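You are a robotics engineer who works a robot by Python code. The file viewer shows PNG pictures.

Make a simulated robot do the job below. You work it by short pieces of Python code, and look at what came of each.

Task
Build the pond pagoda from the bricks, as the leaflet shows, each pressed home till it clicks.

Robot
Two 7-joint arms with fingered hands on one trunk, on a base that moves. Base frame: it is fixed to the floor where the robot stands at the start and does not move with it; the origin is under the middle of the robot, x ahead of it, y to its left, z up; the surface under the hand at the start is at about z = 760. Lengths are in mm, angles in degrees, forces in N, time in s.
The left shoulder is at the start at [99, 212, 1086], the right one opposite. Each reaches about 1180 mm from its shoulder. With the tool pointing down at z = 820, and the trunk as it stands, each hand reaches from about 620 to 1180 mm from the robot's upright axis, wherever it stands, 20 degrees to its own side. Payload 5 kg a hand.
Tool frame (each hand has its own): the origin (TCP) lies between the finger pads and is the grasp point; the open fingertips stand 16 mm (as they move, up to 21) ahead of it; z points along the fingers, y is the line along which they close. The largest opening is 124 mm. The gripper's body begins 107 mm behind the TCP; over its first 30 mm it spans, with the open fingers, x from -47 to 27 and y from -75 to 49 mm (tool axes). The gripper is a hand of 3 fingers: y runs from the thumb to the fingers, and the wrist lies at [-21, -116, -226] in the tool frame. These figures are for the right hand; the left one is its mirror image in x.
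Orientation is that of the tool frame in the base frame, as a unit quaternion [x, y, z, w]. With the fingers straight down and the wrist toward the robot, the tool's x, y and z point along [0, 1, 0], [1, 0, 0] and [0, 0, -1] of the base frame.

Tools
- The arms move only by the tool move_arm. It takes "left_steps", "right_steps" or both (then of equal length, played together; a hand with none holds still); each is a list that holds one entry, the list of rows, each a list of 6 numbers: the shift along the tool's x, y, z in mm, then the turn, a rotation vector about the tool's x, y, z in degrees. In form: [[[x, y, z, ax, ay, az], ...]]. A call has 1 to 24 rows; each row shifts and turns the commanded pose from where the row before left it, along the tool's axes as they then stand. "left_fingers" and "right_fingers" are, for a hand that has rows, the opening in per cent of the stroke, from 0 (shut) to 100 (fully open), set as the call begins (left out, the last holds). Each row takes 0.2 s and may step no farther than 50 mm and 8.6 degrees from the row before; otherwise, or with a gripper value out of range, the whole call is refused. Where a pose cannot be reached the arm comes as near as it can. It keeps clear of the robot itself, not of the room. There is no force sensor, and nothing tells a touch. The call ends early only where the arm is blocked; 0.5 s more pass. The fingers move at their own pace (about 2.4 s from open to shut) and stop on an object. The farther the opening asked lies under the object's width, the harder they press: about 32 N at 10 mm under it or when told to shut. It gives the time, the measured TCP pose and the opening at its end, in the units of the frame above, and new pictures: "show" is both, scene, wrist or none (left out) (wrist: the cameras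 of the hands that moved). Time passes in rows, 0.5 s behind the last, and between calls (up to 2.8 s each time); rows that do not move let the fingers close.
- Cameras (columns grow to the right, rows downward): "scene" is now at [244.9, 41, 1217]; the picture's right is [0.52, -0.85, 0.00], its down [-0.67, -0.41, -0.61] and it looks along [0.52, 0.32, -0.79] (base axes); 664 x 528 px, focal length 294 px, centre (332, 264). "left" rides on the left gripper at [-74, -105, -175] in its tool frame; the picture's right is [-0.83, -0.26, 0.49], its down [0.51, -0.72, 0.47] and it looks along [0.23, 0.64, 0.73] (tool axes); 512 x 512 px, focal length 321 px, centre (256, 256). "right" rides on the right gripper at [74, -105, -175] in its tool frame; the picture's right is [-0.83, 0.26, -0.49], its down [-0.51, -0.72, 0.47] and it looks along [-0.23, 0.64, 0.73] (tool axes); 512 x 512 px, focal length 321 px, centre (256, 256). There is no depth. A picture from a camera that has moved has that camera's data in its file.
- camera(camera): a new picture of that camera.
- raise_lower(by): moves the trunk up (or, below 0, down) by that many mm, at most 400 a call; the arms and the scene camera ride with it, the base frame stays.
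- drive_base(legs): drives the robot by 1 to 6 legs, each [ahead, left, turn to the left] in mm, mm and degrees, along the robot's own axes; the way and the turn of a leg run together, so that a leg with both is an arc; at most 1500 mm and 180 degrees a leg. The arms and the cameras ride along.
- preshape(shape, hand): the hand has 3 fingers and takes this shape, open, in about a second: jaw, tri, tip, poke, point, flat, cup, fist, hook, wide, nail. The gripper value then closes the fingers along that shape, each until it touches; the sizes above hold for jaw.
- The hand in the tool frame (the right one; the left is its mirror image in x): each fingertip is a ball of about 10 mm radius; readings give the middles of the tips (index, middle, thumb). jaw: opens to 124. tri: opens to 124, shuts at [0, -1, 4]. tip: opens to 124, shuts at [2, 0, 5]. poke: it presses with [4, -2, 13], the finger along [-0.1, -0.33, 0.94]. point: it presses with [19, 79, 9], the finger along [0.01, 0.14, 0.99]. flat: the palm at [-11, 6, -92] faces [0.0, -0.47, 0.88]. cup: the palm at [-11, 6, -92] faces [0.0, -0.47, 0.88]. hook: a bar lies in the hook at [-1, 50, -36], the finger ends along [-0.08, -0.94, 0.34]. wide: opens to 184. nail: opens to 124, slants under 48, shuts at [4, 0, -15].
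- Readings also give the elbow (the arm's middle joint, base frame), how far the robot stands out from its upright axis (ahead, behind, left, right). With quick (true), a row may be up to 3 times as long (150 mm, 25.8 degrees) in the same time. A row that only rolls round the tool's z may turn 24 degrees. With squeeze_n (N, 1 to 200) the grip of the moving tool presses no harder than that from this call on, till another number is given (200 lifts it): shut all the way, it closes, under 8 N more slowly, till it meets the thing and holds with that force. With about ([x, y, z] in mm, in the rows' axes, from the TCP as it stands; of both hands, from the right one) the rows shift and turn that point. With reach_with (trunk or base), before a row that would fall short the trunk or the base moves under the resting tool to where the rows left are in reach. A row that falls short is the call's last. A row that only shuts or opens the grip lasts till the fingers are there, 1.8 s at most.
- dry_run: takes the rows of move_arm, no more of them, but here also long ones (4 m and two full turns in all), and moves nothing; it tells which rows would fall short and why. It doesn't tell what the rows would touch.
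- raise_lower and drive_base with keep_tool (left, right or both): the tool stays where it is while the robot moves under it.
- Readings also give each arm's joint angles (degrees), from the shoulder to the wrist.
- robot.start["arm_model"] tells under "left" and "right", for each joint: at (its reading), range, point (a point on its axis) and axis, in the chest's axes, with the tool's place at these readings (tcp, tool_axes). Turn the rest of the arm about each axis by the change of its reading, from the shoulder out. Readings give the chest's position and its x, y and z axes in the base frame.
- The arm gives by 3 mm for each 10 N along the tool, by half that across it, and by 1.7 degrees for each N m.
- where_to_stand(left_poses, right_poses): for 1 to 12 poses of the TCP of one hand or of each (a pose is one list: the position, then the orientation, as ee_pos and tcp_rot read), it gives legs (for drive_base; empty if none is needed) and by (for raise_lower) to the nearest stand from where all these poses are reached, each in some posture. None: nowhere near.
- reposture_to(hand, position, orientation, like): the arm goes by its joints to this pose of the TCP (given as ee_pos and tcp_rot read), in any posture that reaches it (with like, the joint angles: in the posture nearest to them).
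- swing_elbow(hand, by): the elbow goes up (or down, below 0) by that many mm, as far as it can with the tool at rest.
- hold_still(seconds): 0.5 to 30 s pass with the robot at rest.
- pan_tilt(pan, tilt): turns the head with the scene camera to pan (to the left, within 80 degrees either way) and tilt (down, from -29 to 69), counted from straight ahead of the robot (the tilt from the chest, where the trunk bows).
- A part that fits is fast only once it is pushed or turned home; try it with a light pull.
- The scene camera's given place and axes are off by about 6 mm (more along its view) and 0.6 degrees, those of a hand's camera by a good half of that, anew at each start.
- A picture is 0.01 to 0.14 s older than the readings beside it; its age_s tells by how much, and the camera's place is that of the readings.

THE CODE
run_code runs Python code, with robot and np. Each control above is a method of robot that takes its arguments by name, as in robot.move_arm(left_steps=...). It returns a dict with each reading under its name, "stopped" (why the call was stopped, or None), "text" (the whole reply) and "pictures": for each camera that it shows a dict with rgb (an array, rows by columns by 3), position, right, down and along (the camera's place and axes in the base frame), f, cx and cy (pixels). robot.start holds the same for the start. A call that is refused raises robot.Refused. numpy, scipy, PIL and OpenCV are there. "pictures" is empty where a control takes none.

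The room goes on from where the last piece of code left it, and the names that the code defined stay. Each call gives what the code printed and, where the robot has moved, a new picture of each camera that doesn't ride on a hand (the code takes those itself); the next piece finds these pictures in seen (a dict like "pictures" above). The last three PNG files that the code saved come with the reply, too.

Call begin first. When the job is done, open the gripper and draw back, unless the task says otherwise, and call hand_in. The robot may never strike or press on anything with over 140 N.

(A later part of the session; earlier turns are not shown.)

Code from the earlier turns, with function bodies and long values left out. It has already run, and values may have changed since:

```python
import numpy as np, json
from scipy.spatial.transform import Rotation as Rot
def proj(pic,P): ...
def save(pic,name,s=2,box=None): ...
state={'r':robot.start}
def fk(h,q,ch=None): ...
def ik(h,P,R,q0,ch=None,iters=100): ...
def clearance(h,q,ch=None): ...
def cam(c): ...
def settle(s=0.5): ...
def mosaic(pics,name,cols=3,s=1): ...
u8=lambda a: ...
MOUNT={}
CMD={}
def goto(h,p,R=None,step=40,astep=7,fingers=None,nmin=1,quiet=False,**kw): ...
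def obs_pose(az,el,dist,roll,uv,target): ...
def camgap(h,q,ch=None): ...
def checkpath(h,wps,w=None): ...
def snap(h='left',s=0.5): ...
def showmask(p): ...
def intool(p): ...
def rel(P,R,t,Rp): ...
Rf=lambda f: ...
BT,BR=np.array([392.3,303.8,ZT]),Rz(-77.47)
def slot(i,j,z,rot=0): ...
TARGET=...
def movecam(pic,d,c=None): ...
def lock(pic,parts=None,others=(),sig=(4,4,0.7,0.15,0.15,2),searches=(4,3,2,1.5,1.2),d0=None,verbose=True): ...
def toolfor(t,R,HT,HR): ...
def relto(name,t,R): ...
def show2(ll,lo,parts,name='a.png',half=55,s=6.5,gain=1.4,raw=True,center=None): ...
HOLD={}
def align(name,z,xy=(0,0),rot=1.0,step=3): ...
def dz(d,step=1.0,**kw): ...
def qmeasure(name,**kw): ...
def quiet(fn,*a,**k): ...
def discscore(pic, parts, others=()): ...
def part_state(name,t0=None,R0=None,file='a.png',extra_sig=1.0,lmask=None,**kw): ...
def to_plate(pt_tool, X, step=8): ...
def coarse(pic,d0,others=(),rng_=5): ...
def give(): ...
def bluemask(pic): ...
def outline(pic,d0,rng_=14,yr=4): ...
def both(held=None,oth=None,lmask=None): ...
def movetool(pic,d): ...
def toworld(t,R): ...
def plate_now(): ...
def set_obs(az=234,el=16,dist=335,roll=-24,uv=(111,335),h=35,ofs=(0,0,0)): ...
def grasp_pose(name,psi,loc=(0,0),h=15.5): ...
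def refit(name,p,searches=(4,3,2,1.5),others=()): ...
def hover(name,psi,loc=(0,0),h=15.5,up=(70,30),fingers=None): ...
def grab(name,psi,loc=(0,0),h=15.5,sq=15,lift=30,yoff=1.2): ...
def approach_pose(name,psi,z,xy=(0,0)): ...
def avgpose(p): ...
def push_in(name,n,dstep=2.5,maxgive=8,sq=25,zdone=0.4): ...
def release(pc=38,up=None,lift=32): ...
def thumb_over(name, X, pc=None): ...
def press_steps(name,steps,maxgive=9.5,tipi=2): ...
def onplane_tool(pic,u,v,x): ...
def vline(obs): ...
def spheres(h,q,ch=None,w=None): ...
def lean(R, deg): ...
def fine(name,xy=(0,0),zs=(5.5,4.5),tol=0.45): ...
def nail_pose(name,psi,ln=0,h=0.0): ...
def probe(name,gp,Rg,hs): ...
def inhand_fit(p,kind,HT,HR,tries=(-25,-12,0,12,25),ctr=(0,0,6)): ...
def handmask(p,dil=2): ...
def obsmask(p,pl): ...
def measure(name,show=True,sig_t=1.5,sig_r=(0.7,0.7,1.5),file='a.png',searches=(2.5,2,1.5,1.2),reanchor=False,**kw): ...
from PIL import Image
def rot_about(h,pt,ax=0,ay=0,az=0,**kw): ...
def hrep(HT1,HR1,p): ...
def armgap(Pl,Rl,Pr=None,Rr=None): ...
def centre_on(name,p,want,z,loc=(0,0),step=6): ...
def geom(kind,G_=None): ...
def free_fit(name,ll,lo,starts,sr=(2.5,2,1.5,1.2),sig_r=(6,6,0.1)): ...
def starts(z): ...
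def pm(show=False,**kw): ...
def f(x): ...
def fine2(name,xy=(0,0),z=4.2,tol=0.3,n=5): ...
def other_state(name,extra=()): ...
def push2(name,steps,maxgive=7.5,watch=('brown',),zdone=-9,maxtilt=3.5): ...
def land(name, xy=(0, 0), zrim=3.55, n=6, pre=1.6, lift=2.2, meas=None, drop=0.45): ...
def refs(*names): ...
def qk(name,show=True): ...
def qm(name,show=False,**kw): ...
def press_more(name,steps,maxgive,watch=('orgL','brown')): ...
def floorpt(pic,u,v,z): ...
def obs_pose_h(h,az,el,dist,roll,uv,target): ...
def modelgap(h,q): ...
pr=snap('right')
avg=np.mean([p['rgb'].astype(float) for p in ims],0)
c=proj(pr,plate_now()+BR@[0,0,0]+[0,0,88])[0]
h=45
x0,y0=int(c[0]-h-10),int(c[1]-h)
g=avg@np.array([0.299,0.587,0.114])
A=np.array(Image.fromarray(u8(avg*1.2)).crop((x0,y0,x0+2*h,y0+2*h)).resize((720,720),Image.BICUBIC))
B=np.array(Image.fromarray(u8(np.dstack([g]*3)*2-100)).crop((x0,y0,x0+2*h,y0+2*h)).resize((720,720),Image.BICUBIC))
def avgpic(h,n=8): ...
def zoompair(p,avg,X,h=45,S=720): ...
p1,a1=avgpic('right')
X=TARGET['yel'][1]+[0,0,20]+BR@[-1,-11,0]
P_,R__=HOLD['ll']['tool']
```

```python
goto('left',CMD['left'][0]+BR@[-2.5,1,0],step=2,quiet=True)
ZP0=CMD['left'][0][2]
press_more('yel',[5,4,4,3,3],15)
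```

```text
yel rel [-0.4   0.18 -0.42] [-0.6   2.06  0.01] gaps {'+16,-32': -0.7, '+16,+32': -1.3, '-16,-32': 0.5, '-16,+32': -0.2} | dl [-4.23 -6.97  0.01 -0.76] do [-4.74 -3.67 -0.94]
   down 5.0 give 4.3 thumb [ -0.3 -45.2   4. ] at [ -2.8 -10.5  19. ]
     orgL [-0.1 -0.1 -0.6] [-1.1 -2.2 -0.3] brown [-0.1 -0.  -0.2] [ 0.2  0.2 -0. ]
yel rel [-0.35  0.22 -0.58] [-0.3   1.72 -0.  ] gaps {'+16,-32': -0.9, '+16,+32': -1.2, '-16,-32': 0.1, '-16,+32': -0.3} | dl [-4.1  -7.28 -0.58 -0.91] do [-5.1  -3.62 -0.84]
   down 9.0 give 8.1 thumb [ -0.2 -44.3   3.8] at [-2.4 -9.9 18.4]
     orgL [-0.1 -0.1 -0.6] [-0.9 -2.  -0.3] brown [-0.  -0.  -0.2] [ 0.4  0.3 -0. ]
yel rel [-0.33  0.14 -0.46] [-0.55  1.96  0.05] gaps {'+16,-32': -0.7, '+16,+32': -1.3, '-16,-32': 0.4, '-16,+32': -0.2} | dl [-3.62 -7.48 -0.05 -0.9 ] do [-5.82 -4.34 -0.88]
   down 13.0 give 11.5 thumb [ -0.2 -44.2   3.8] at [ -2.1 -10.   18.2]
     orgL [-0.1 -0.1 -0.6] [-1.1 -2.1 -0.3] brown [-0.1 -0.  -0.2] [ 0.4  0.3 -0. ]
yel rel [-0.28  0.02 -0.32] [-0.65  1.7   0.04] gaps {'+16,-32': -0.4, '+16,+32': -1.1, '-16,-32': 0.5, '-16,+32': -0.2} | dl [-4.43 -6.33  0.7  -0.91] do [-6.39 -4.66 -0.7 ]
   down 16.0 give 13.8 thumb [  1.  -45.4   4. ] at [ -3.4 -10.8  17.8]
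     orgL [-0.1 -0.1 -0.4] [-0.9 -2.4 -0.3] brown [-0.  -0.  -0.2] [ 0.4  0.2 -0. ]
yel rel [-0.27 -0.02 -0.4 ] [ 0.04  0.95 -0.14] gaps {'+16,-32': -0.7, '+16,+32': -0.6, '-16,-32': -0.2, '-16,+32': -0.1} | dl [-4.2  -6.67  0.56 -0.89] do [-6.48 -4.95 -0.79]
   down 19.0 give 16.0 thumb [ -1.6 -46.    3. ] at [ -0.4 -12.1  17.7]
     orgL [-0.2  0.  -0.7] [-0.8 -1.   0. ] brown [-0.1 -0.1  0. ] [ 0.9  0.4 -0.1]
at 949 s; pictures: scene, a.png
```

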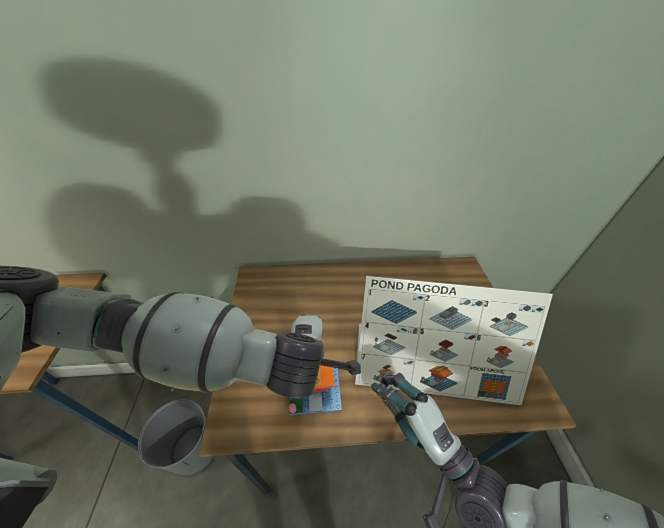

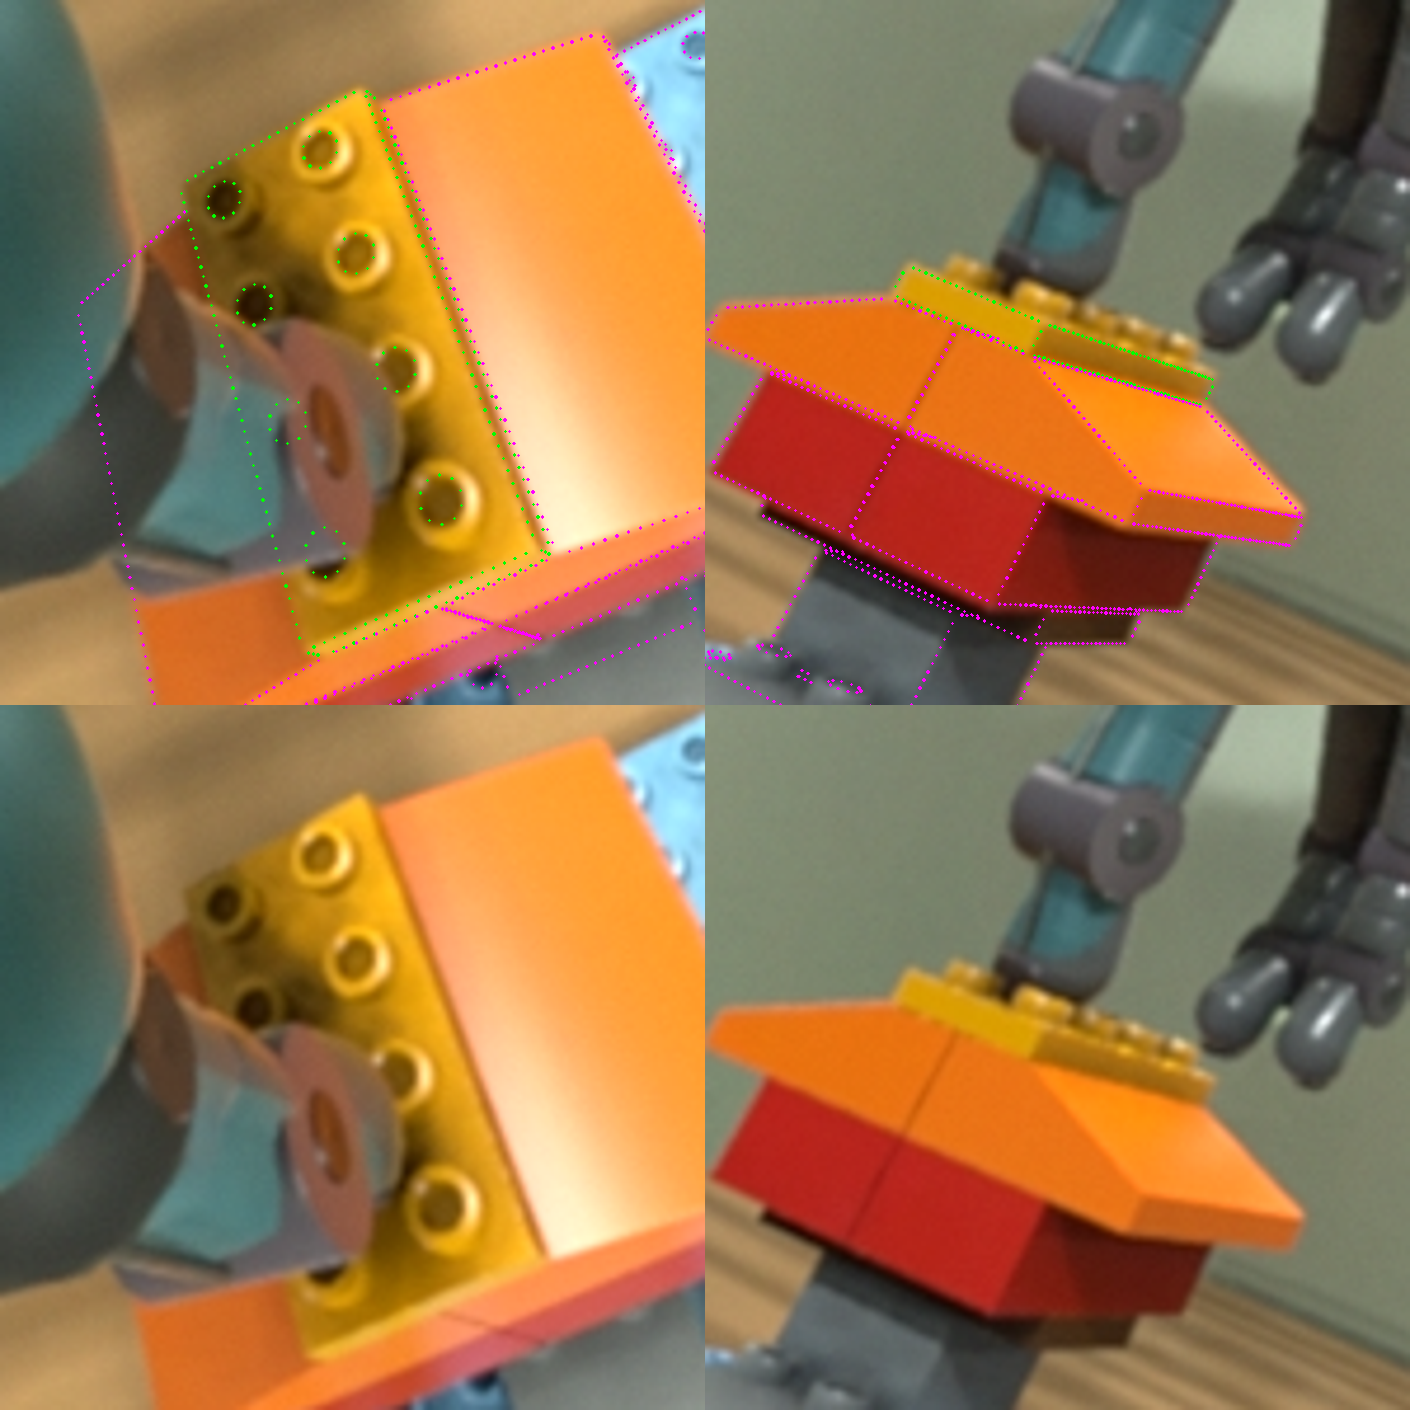

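```python
press_more('yel',[2,1.5],19.5)
r=goto('left',np.r_[CMD['left'][0][:2],ZP0+3],step=1.5)
r=dz(40,step=8)
part_state('yel',TARGET['yel'][1],TARGET['yel'][2],half=75,s=4.7,file='b.png');refs('orgL','orgR','redL','redR','brown')
r=goto('left',(450,360,965),step=15)
p2,a2=avgpic('right')
mosaic(zoompair(p1,a1,plate_now()+[0,0,85],h=50)+zoompair(p2,a2,plate_now()+[0,0,85],h=50),'c.png',cols=2)
```

```text
yel rel [-0.06 -0.35 -0.01] [ 0.68  0.9  -0.28] gaps {'+16,-32': -0.6, '+16,+32': 0.1, '-16,-32': -0.1, '-16,+32': 0.6} | dl [-4.65 -6.61  0.41 -0.85] do [-7.42 -5.93 -0.91]
   down 21.0 give 18.8 thumb [ -1.1 -45.6   4.1] at [ -0.7 -11.3  17.1]
     orgL [-0.2 -0.1 -0.7] [-0.7 -0.8  0. ] brown [-0.1 -0.1  0. ] [ 0.7  0.2 -0.1]
yel rel [-0.07 -0.24 -0.21] [ 0.55  0.56 -0.21] gaps {'+16,-32': -0.7, '+16,+32': -0.1, '-16,-32': -0.4, '-16,+32': 0.3} | dl [-3.8  -7.16 -0.37 -0.82] do [-5.95 -4.88 -0.83]
   down 22.5 give 20.6 thumb [  0.3 -45.    2.8] at [ -1.4 -11.8  17.9]
     orgL [-0.2 -0.2 -0.9] [-0.9 -0.5 -0.1] brown [-0.1 -0.   0.1] [ 1.   0.3 -0.1]
left cmd [431.3 321.2 881.7] meas-cmd [-2.9  0.   4.3] aerr [-0.  -0.1 -0.1] w 68.2 q [  67   47 -100  134   10  -94  106] clr [101. 337. 124.]
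left cmd [431.3 321.2 921.7] meas-cmd [-3.1  0.1  2.5] aerr [-0.  -0.1 -0. ] w 68.2 q [ 69  48 -98 137  14 -97 105] clr [107. 338. 163.]
yel rel [-0.11  0.07 -0.98] [ 0.14  0.19 -0.21] gaps {'+16,-32': -1.1, '+16,+32': -1.0, '-16,-32': -1.0, '-16,+32': -0.9} | dl [-6.68 -8.25  1.7  -0.9 ] do [-6.94 -5.24 -0.65]
     orgL [-0.1 -0.1 -0.8] [-1.2 -2.  -0.2] orgR [-0.1 -0.   0.1] [ 0.5 -0.1 -0.2] redL [ 0.3 -0.2 -1.3] [-2.   0.1  0.2] redR [ 0.   0.1 -0.7] [ 1.  -0.1  0.5] brown [-0.1 -0.1 -0.2] [ 0.4  0.2 -0.1]
left cmd [450. 360. 965.] meas-cmd [-2.4  0.8  3.6] aerr [-0.1 -0.1 -0.1] w 68.2 q [ 73  54 -94 140  20 -94 101] clr [145. 312. 206.]
at 960 s; pictures: scene, a.png, b.png, c.png
```

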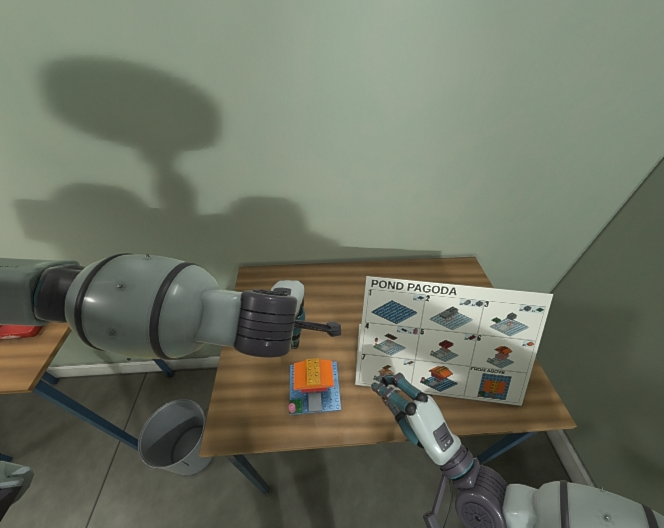

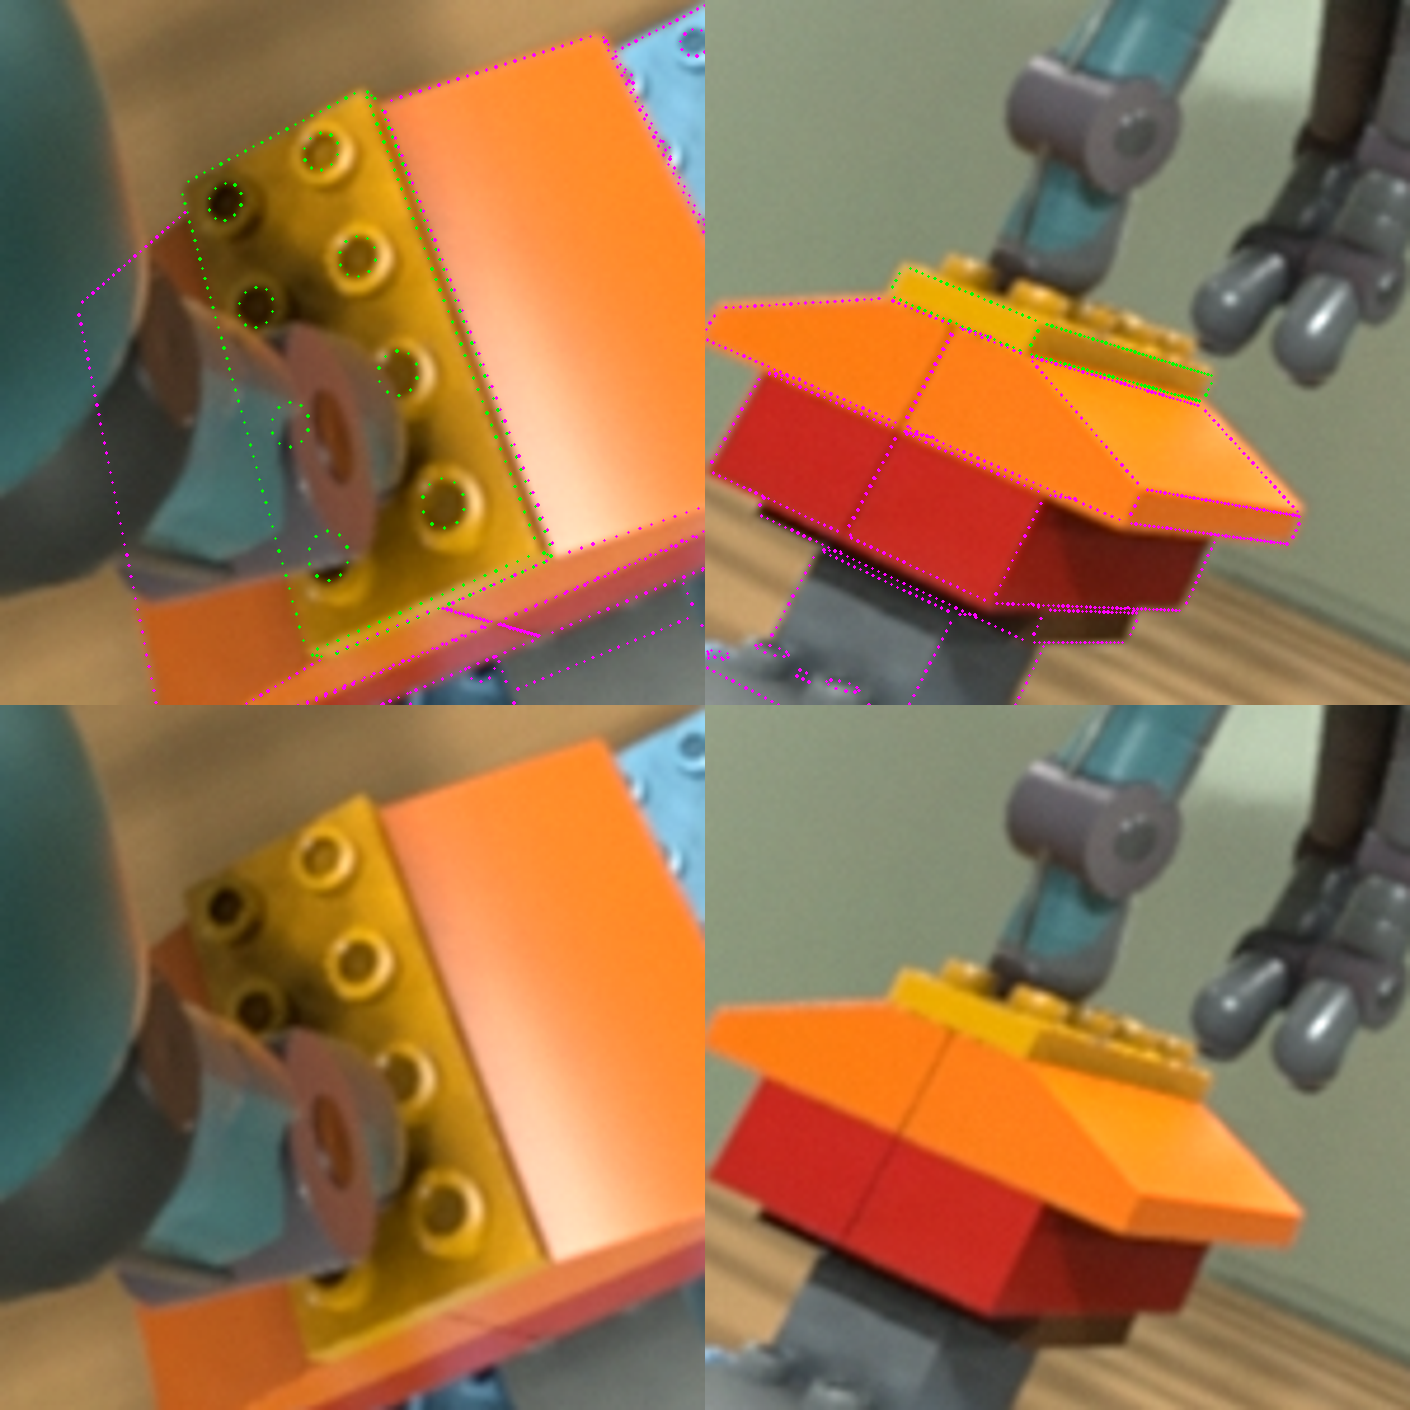

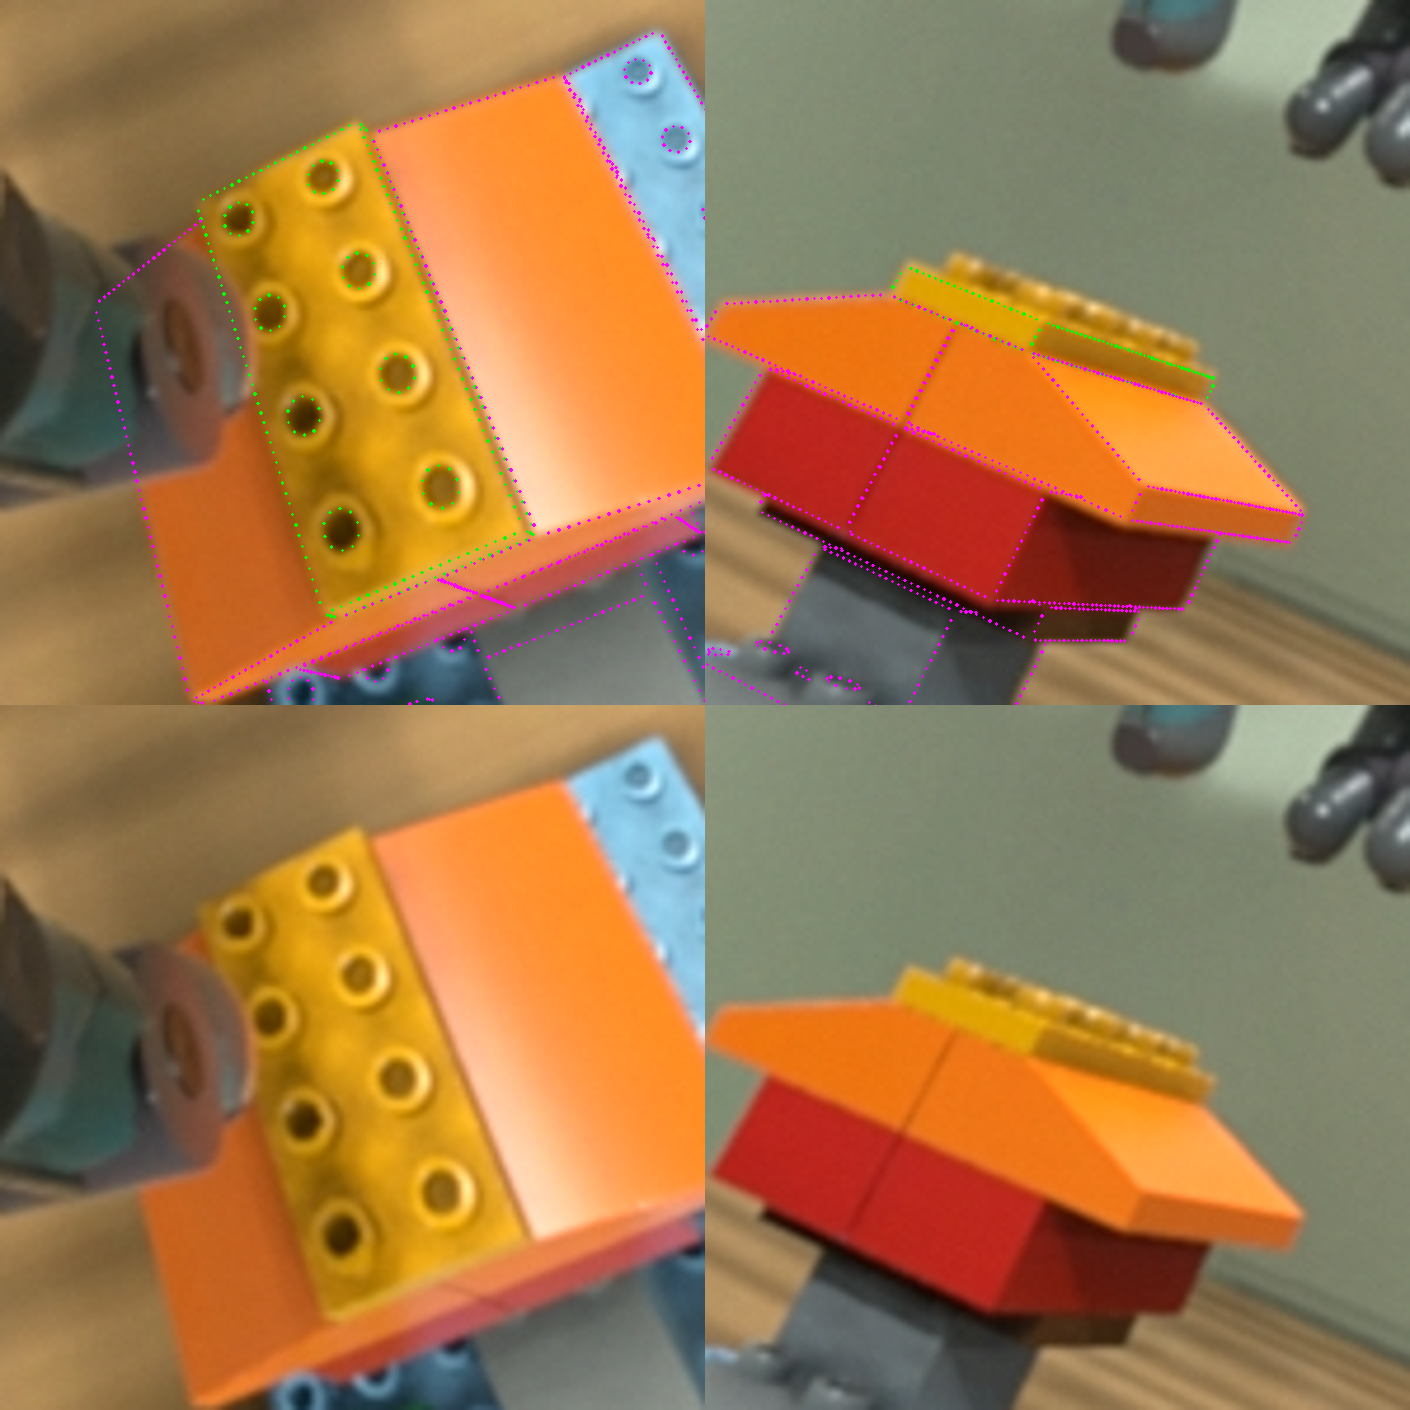

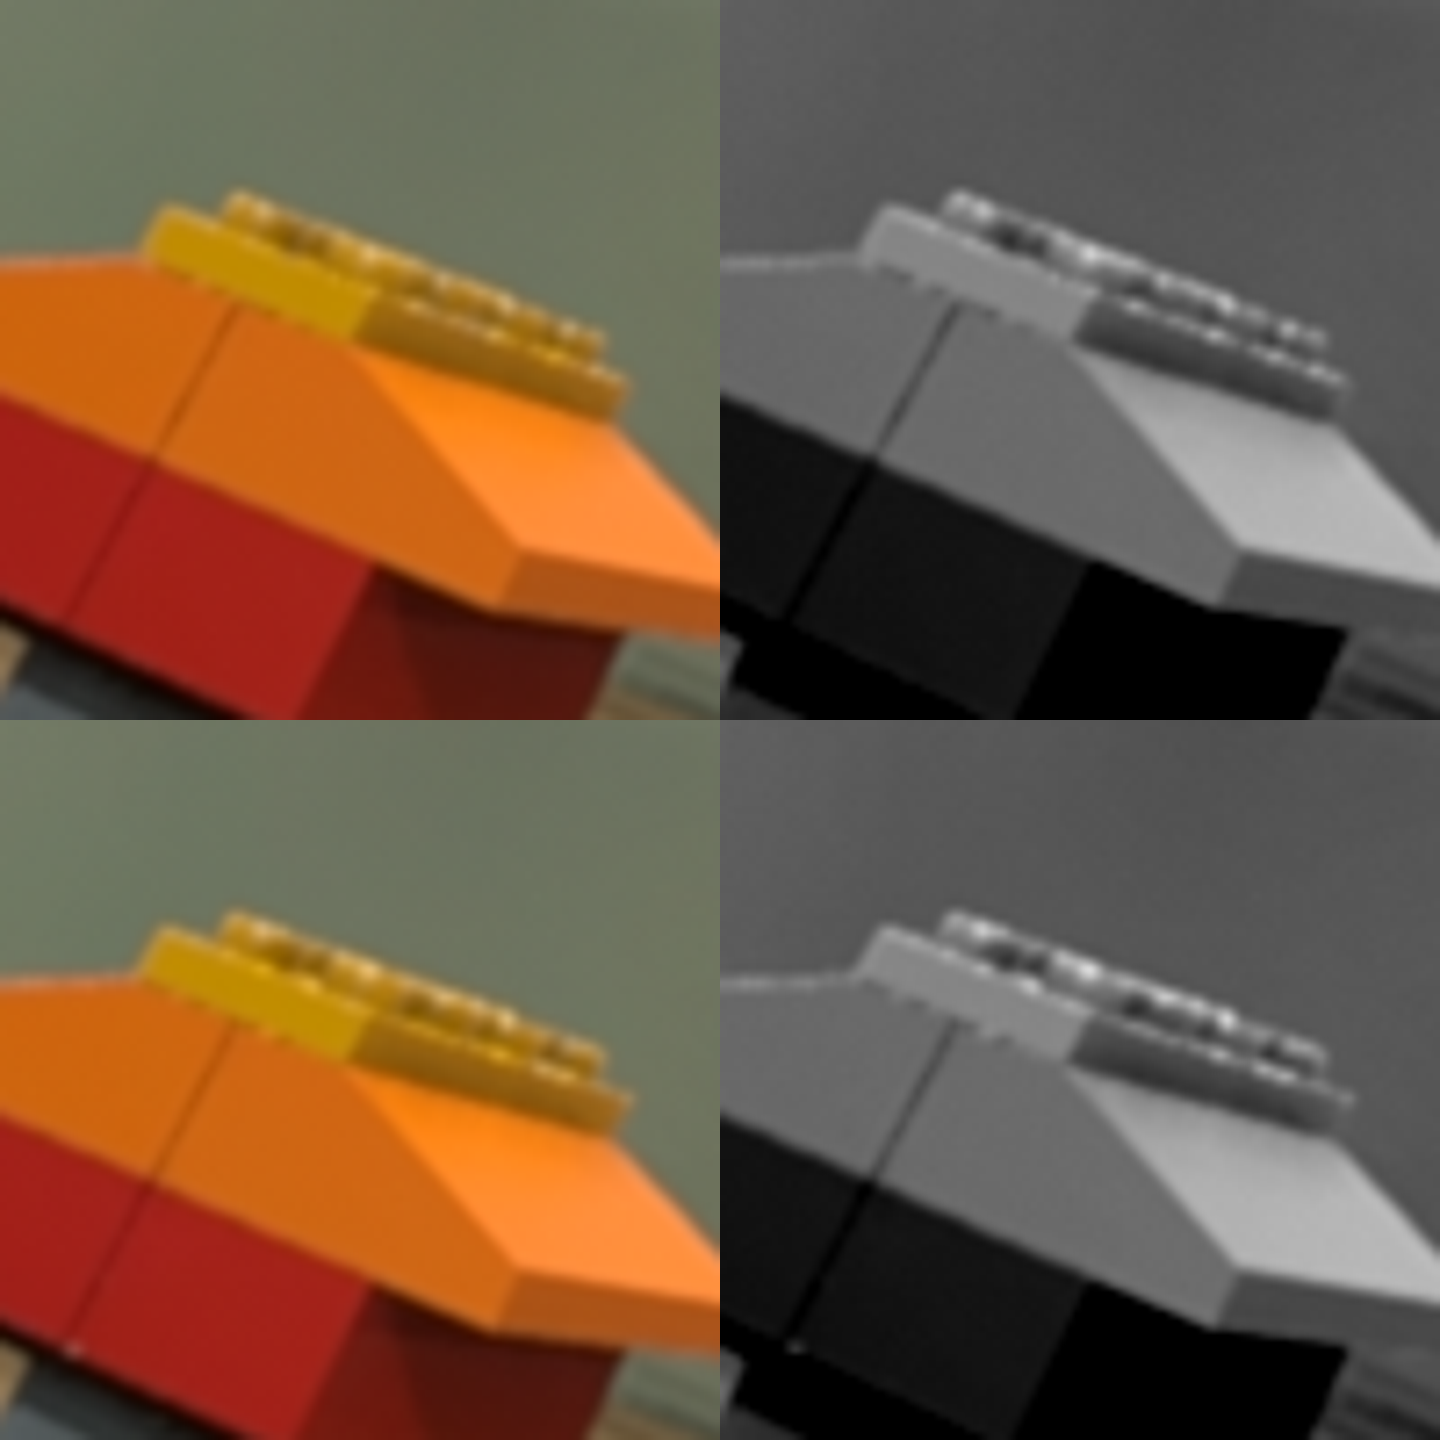

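```python
r=robot.pan_tilt(pan=75,tilt=10)
save(r['pictures']['scene'],'a.png',s=1.5)
r=robot.pan_tilt(pan=10,tilt=45)
q0=np.array(state['r']['left_joint angles']);res=[]
tgt=plate_now()+[0,0,60]
for az in (60,75,90,105,120,135):
  for el in (8,14):
    for roll in (-30,0,24,50):
      for uv in ((404,330),(400,400),(256,400),(120,380)):
        P,R=obs_pose_h('left',az,el,335,roll,uv,tgt)
        p0,R0=CMD['left'];rv=Rot.from_matrix(R0.T@R).as_rotvec();q=q0.copy();allok=True;cl=np.ones(3)*1e9;mg=1e9;cg=999;qm=0
        for t in np.linspace(0,1,9)[1:]:
            qn,ok=ik('left',p0+(P-p0)*t,R0@Rot.from_rotvec(rv*t).as_matrix(),q);qm=max(qm,np.abs(qn-q).max());q=qn;allok&=ok
            if not ok: break
            cl=np.minimum(cl,clearance('left',q));mg=min(mg,modelgap('left',q));g_=camgap('left',q)
            if g_[0]>30: cg=min(cg,g_[1])
        if allok and cl.min()>30 and mg>35: print(az,el,roll,uv,P.round(),'ang',round(np.degrees(np.linalg.norm(rv))),cl.round(),round(mg),q.round(),cg,'dq',round(qm),fk('left',q)[2][3].round())
```

```text
60 14 0 (400, 400) [536. 378. 894.] ang 126 [127.  78.  47.] 39 [  70.   35. -107.   50.    9.  101.   77.] 51 dq 27 [ 336.  665. 1159.]
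60 14 24 (404, 330) [533. 378. 891.] ang 134 [120.  74.  81.] 38 [ 63.  39. -84.  57. -14.  98.  65.] 70 dq 26 [ 301.  693. 1139.]
60 14 24 (400, 400) [512. 383. 925.] ang 142 [128.  76.  85.] 47 [ 54.  36. -66.  56. -20. 108.  73.] 51 dq 28 [ 279.  677. 1096.]
60 14 24 (256, 400) [438. 415. 894.] ang 158 [139.  96.  83.] 40 [  85.   32. -134.   62.   -1.  111.   44.] 86 dq 32 [ 384.  648. 1244.]
60 14 50 (404, 330) [508. 384. 923.] ang 151 [128.  87. 112.] 47 [ 43.  34. -40.  66. -42. 111.  61.] 68 dq 54 [ 232.  672. 1048.]
60 14 50 (256, 400) [425. 426. 882.] ang 172 [140. 114.  82.] 40 [  72.   43. -100.   72.  -31.  108.   37.] 91 dq 32 [ 314.  720. 1197.]
75 8 24 (404, 330) [513. 417. 878.] ang 123 [142. 137.  51.] 35 [ 33.  36. -31.  63. -37.  98.  80.] 51 dq 44 [ 171.  684. 1018.]
75 8 24 (400, 400) [493. 420. 912.] ang 131 [145. 137.  46.] 42 [ 30.  30. -21.  63. -38. 108.  86.] 32 dq 70 [165. 648. 991.]
75 8 24 (256, 400) [412. 428. 882.] ang 147 [145. 147.  53.] 37 [ 46.  43. -64.  67. -27. 110.  70.] 56 dq 30 [ 216.  725. 1084.]
75 8 50 (256, 400) [396. 434. 870.] ang 160 [144. 162.  66.] 37 [ 35.  42. -43.  76. -47. 114.  55.] 68 dq 59 [ 168.  725. 1050.]
75 14 0 (400, 400) [515. 411. 894.] ang 115 [144. 146.  47.] 40 [ 42.  44. -57.  65. -16.  87.  90.] 55 dq 25 [ 197.  731. 1076.]
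75 14 0 (256, 400) [429. 416. 897.] ang 133 [145. 151.  45.] 38 [  76.   42. -122.   66.   10.  100.   69.] 63 dq 28 [ 318.  720. 1205.]
75 14 0 (120, 380) [354. 452. 883.] ang 149 [149. 170.  44.] 50 [  83.   37. -137.   70.   -0.  107.   63.] 67 dq 59 [ 356.  688. 1236.]
75 14 24 (404, 330) [512. 411. 891.] ang 121 [141. 141.  81.] 40 [ 37.  44. -44.  70. -32.  88.  77.] 64 dq 28 [ 177.  731. 1062.]
75 14 24 (400, 400) [490. 410. 925.] ang 129 [143. 140.  85.] 49 [ 33.  38. -32.  70. -33.  99.  83.] 45 dq 50 [ 166.  699. 1026.]
75 14 24 (256, 400) [411. 421. 894.] ang 144 [144. 150.  83.] 40 [ 67.  48. -99.  73. -13.  99.  59.] 76 dq 29 [ 273.  752. 1183.]
75 14 50 (256, 400) [394. 429. 882.] ang 159 [142. 168.  82.] 40 [ 50.  51. -68.  82. -39. 102.  50.] 85 dq 29 [ 205.  771. 1132.]
90 14 0 (400, 400) [485. 438. 894.] ang 103 [149. 231.  47.] 40 [ 15.  35. -12.  78. -40.  82. 104.] 60 dq 61 [ 57. 688. 980.]
90 14 0 (256, 400) [401. 420. 897.] ang 121 [148. 226.  45.] 36 [ 34.  52. -56.  78. -17.  88.  89.] 55 dq 27 [ 136.  776. 1088.]
90 14 0 (120, 380) [320. 436. 883.] ang 136 [150. 235.  44.] 50 [  85.   44. -141.   81.    8.   95.   59.] 79 dq 38 [ 323.  736. 1255.]
90 14 24 (256, 400) [382. 421. 894.] ang 131 [146. 222.  83.] 38 [ 31.  51. -47.  84. -30.  92.  76.] 62 dq 40 [ 122.  778. 1083.]
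90 14 50 (256, 400) [364. 423. 882.] ang 145 [143. 237.  82.] 39 [ 24.  51. -36.  92. -46.  94.  60.] 77 dq 56 [  92.  779. 1072.]
105 14 0 (120, 380) [291. 411. 883.] ang 124 [150. 312.  44.] 50 [ 35.  59. -70.  91. -17.  83.  83.] 65 dq 26 [ 113.  815. 1132.]
120 8 50 (404, 330) [386. 451. 910.] ang 103 [151. 319.  78.] 46 [  60.   76. -111.  107. -143.  -61.  169.] 999 dq 28 [  93.  875. 1265.]
135 14 24 (404, 330) [370. 459. 891.] ang 74 [155. 319.  81.] 40 [  51.   78. -109.  115. -115.  -57.  167.] 999 dq 21 [  63.  881. 1263.]
at 963 s; pictures: scene, a.png
```

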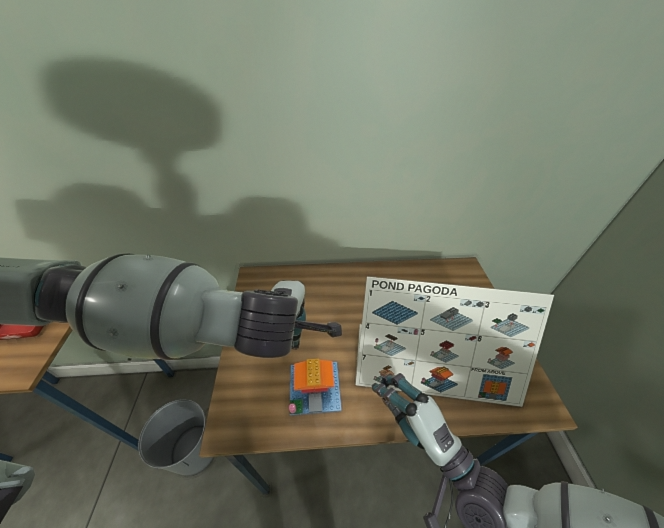

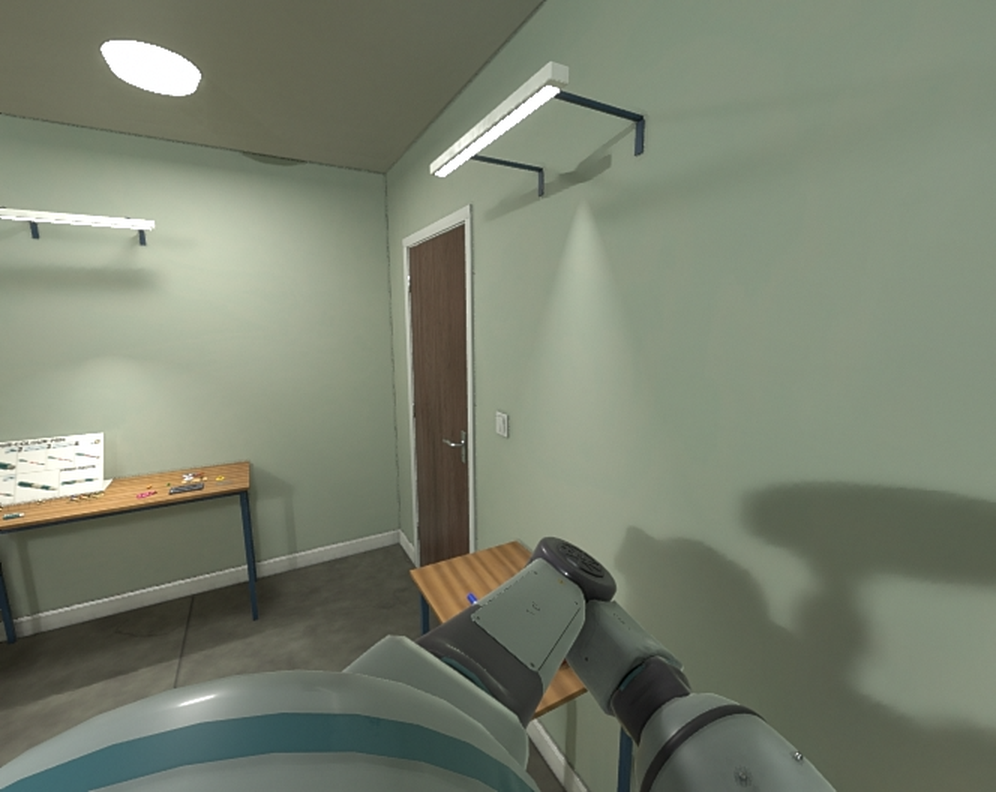

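```python
PL_home=CMD['left']
P,R=obs_pose_h('left',135,14,335,24,(404,330),tgt)
wps=[((420,460,985),CMD['left'][1]),((P[0],P[1]+15,975),R),(P,R)]
checkpath('left',wps)
```

```text
[420. 460. 985.] ok False q [ 74.  71. -95. 143.  19. -83.  96.] clr [156. 303. 206.] elbow [ 150.  862. 1289.] camgap (0, 999)
[370. 474. 975.] ok False q [  56.   87. -107.  124. -116.  -51.  170.] clr [268. 301. 165.] elbow [  16.  897. 1324.] camgap (0, 999)
[370. 459. 891.] ok True q [  52.   78. -110.  115. -115.  -57.  166.] clr [259. 410.  81.] elbow [  64.  881. 1264.] camgap (0, 999)
at 963 s; pictures: none, as the robot has not moved
```

```python
R0=CMD['left'][1];rv=Rot.from_matrix(R0.T@R).as_rotvec()
Rm=R0@Rot.from_rotvec(rv*0.5).as_matrix()
wps=[((475,430,945),R0),((450,470,935),Rm),((400,475,915),R),(P,R)]
checkpath('left',wps)
q=np.array(state['r']['left_joint angles']);p0,Ra=CMD['left']
for p1,R1 in wps:
    p1=np.array(p1,float);rv_=Rot.from_matrix(Ra.T@R1).as_rotvec()
    for t in np.linspace(0,1,5)[1:]:
        q,ok=ik('left',p0+(p1-p0)*t,Ra@Rot.from_rotvec(rv_*t).as_matrix(),q);print(ok,q.round(),round(modelgap('left',q)),camgap('left',q))
    p0,Ra=p1,R1
```

```text
[475. 430. 945.] ok True q [ 73.  63. -95. 136.  19. -82.  97.] clr [151. 269. 183.] elbow [ 205.  830. 1258.] camgap (0, 999)
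[450. 470. 935.] ok True q [  60.   81. -100.  133.  -40.  -42.  118.] clr [210. 272. 149.] elbow [  62.  888. 1297.] camgap (0, 999)
[400. 475. 915.] ok False q [  52.   80. -105.  115. -116.  -54.  171.] clr [248. 315. 105.] elbow [  56.  885. 1278.] camgap (0, 999)
[370. 459. 891.] ok True q [  49.   78. -107.  115. -115.  -56.  167.] clr [259. 384.  81.] elbow [  60.  881. 1262.] camgap (0, 999)
True [ 73.  56. -95. 138.  19. -91. 100.] 94 (-97, 48)
True [ 73.  59. -95. 138.  19. -88.  99.] 89 (-99, 43)
True [ 73.  61. -95. 137.  19. -85.  98.] 84 (-101, 38)
True [ 73.  63. -95. 136.  19. -82.  97.] 80 (-102, 34)
True [ 70.  68. -97. 137.   7. -72.  97.] 76 (-107, 17)
True [ 67.  74. -99. 138.  -5. -61. 100.] 74 (-108, 8)
True [  64.   78. -100.  136.  -21.  -51.  106.] 75 (-105, 26)
True [  59.   81. -100.  133.  -40.  -42.  118.] 80 (-98, 46)
True [  55.   82. -100.  130.  -62.  -39.  134.] 80 (-89, 61)
True [  53.   83. -100.  126.  -84.  -41.  150.] 80 (-78, 74)
True [  51.   82. -102.  121. -103.  -46.  163.] 82 (-67, 84)
False [  52.   80. -105.  115. -116.  -53.  171.] 85 (-57, 92)
True [  51.   79. -105.  115. -116.  -54.  170.] 82 (-58, 91)
True [  50.   79. -106.  115. -116.  -55.  169.] 80 (-59, 90)
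True [  50.   79. -106.  115. -116.  -56.  168.] 78 (-60, 90)
True [  49.   78. -106.  115. -116.  -56.  167.] 77 (-61, 89)
at 963 s; pictures: none, as the robot has not moved
```

```python
P,R=obs_pose_h('left',138,13,335,32,(404,330),tgt)
rv=Rot.from_matrix(R0.T@R).as_rotvec();Rm=R0@Rot.from_rotvec(rv*0.5).as_matrix()
wps=[((475,430,945),R0),((450,470,938),Rm),((P[0]+20,P[1]+12,P[2]+20),R),(P,R)]
checkpath('left',wps)
for p_,R_ in wps:
    r=goto('left',p_,R_,step=20,astep=5)
    if r['stopped']: print('STOP',r['stopped']);break
p3,a3=avgpic('left');print(p3['position'])
c=proj(p3,plate_now()+[0,0,48])[0];h=105;x0,y0=int(c[0]-h),int(c[1]-h)
save(u8(a3*1.25),'a.png',s=6,box=(x0,y0,x0+2*h,y0+2*h))
save(u8(a3),'b.png',s=2)
```

```text
[475. 430. 945.] ok True q [ 73.  63. -95. 136.  19. -82.  97.] clr [151. 269. 183.] elbow [ 205.  830. 1258.] camgap (0, 999)
[450. 470. 938.] ok True q [  60.   81. -101.  134.  -41.  -45.  115.] clr [210. 273. 150.] elbow [  65.  887. 1295.] camgap (0, 999)
[379. 464. 920.] ok True q [  51.   80. -106.  118. -115.  -56.  159.] clr [244. 323. 109.] elbow [  50.  886. 1279.] camgap (0, 999)
[359. 452. 900.] ok True q [  48.   78. -107.  118. -115.  -58.  156.] clr [257. 412.  89.] elbow [  56.  882. 1264.] camgap (0, 999)
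left cmd [475. 430. 945.] meas-cmd [-2.9  0.6  3.6] aerr [-0.1 -0.1 -0.1] w 68.2 q [ 73  63 -95 136  19 -82  97] clr [206. 272. 187.]
left cmd [450. 470. 938.] meas-cmd [-3.3  0.2  4.3] aerr [ 0.3 -0.2 -0.2] w 68.1 q [ 58  81 -99 134 -41 -45 115] clr [242. 313. 154.]
left cmd [379.  464.  920.1] meas-cmd [-2.9  0.7  4. ] aerr [-0.   0.2 -0.1] w 68.1 q [  51   81 -107  119 -115  -56  159] clr [266. 412. 113.]
left cmd [359.  452.  900.1] meas-cmd [-2.5  1.   3.7] aerr [-0.   0.1 -0.1] w 68.2 q [  49   79 -108  118 -115  -58  156] clr [259. 435.  92.]
[157.29 532.18 901.39]
at 970 s; pictures: scene, a.png, b.png
```

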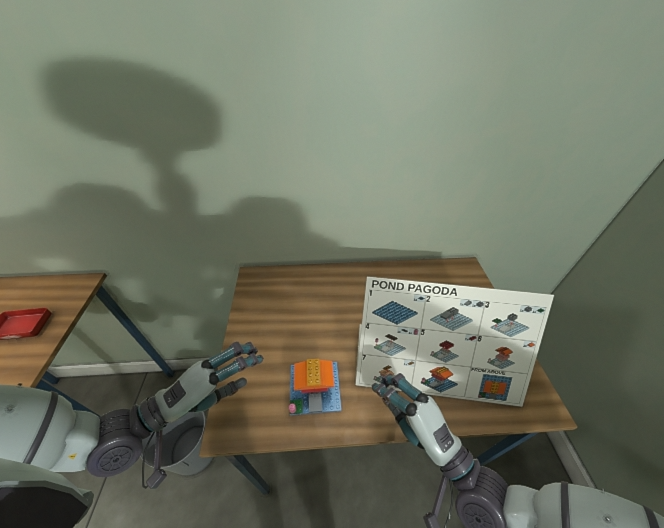

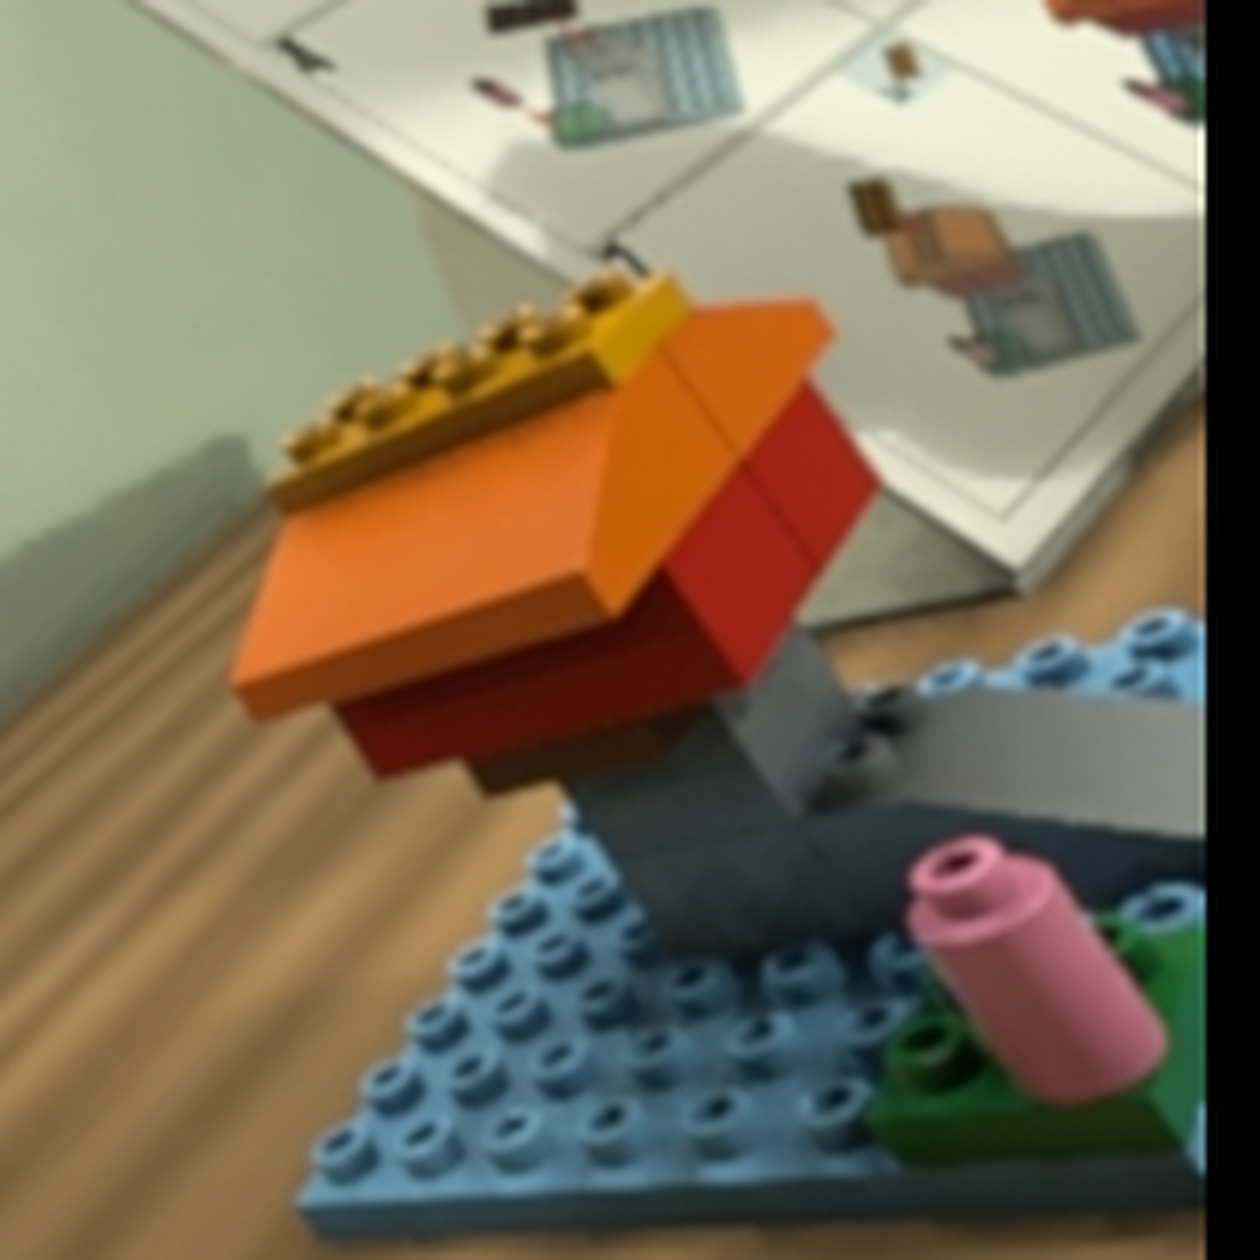

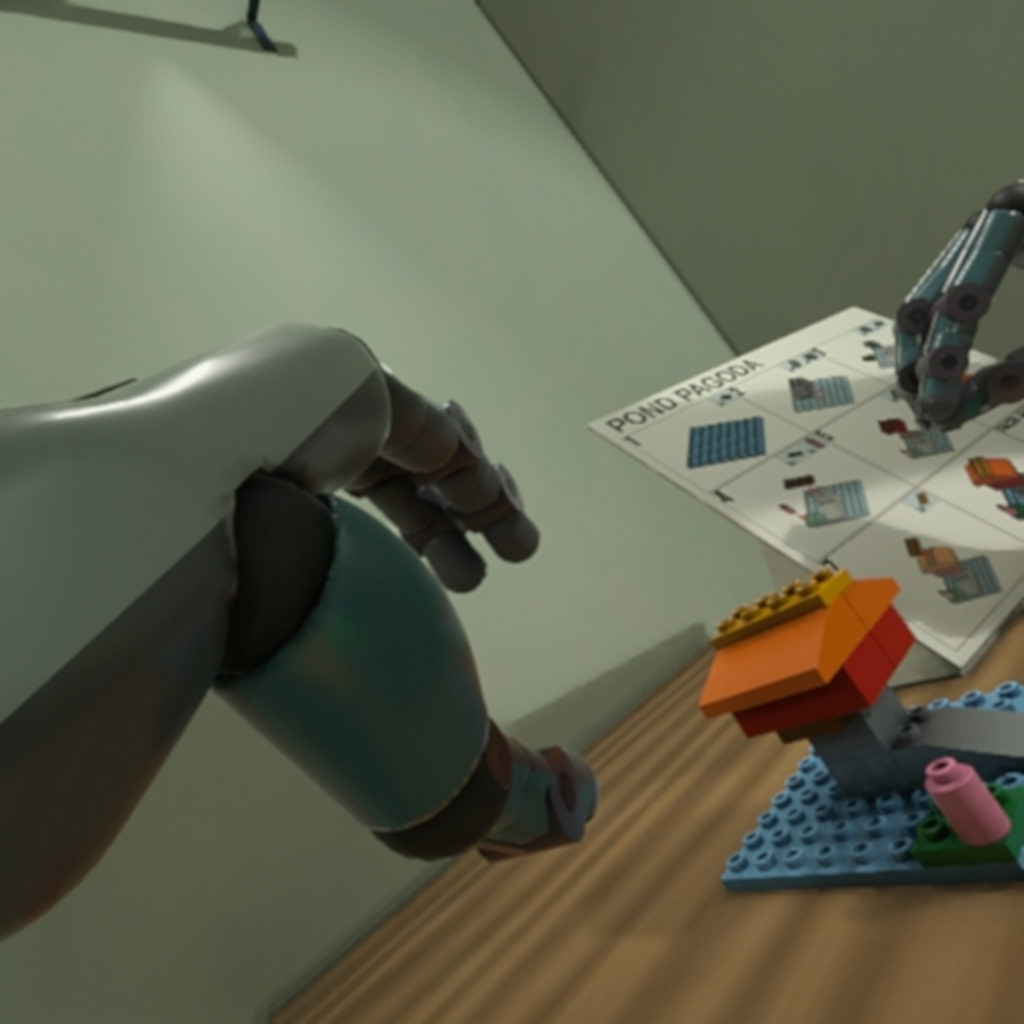

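```python
def crop(a,c,h,S=700,g=1.0):
    x0,y0=int(c[0]-h),int(c[1]-h)
    im=255*(np.clip(a,0,255)/255)**g
    return np.array(Image.fromarray(u8(im)).crop((x0,y0,x0+2*h,y0+2*h)).resize((S,S),Image.BICUBIC))
mosaic([crop(a3,(392,312),42,g=0.7),crop(a3,(420,372),42,g=0.55),crop(a3,(478,412),34,g=0.6),crop(a2,proj(p2,plate_now()+[0,0,30])[0],55,g=0.55)],'a.png',cols=2)
sc=robot.camera(camera='scene')['pictures']['scene']
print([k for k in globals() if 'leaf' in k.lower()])
mosaic([crop(sc['rgb'],(316,386),36),crop(sc['rgb'],(496,386),26),crop(sc['rgb'],(440,378),26)],'b.png',cols=3,s=0.7)
```

```text
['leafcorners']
at 970 s; pictures: a.png, b.png
```

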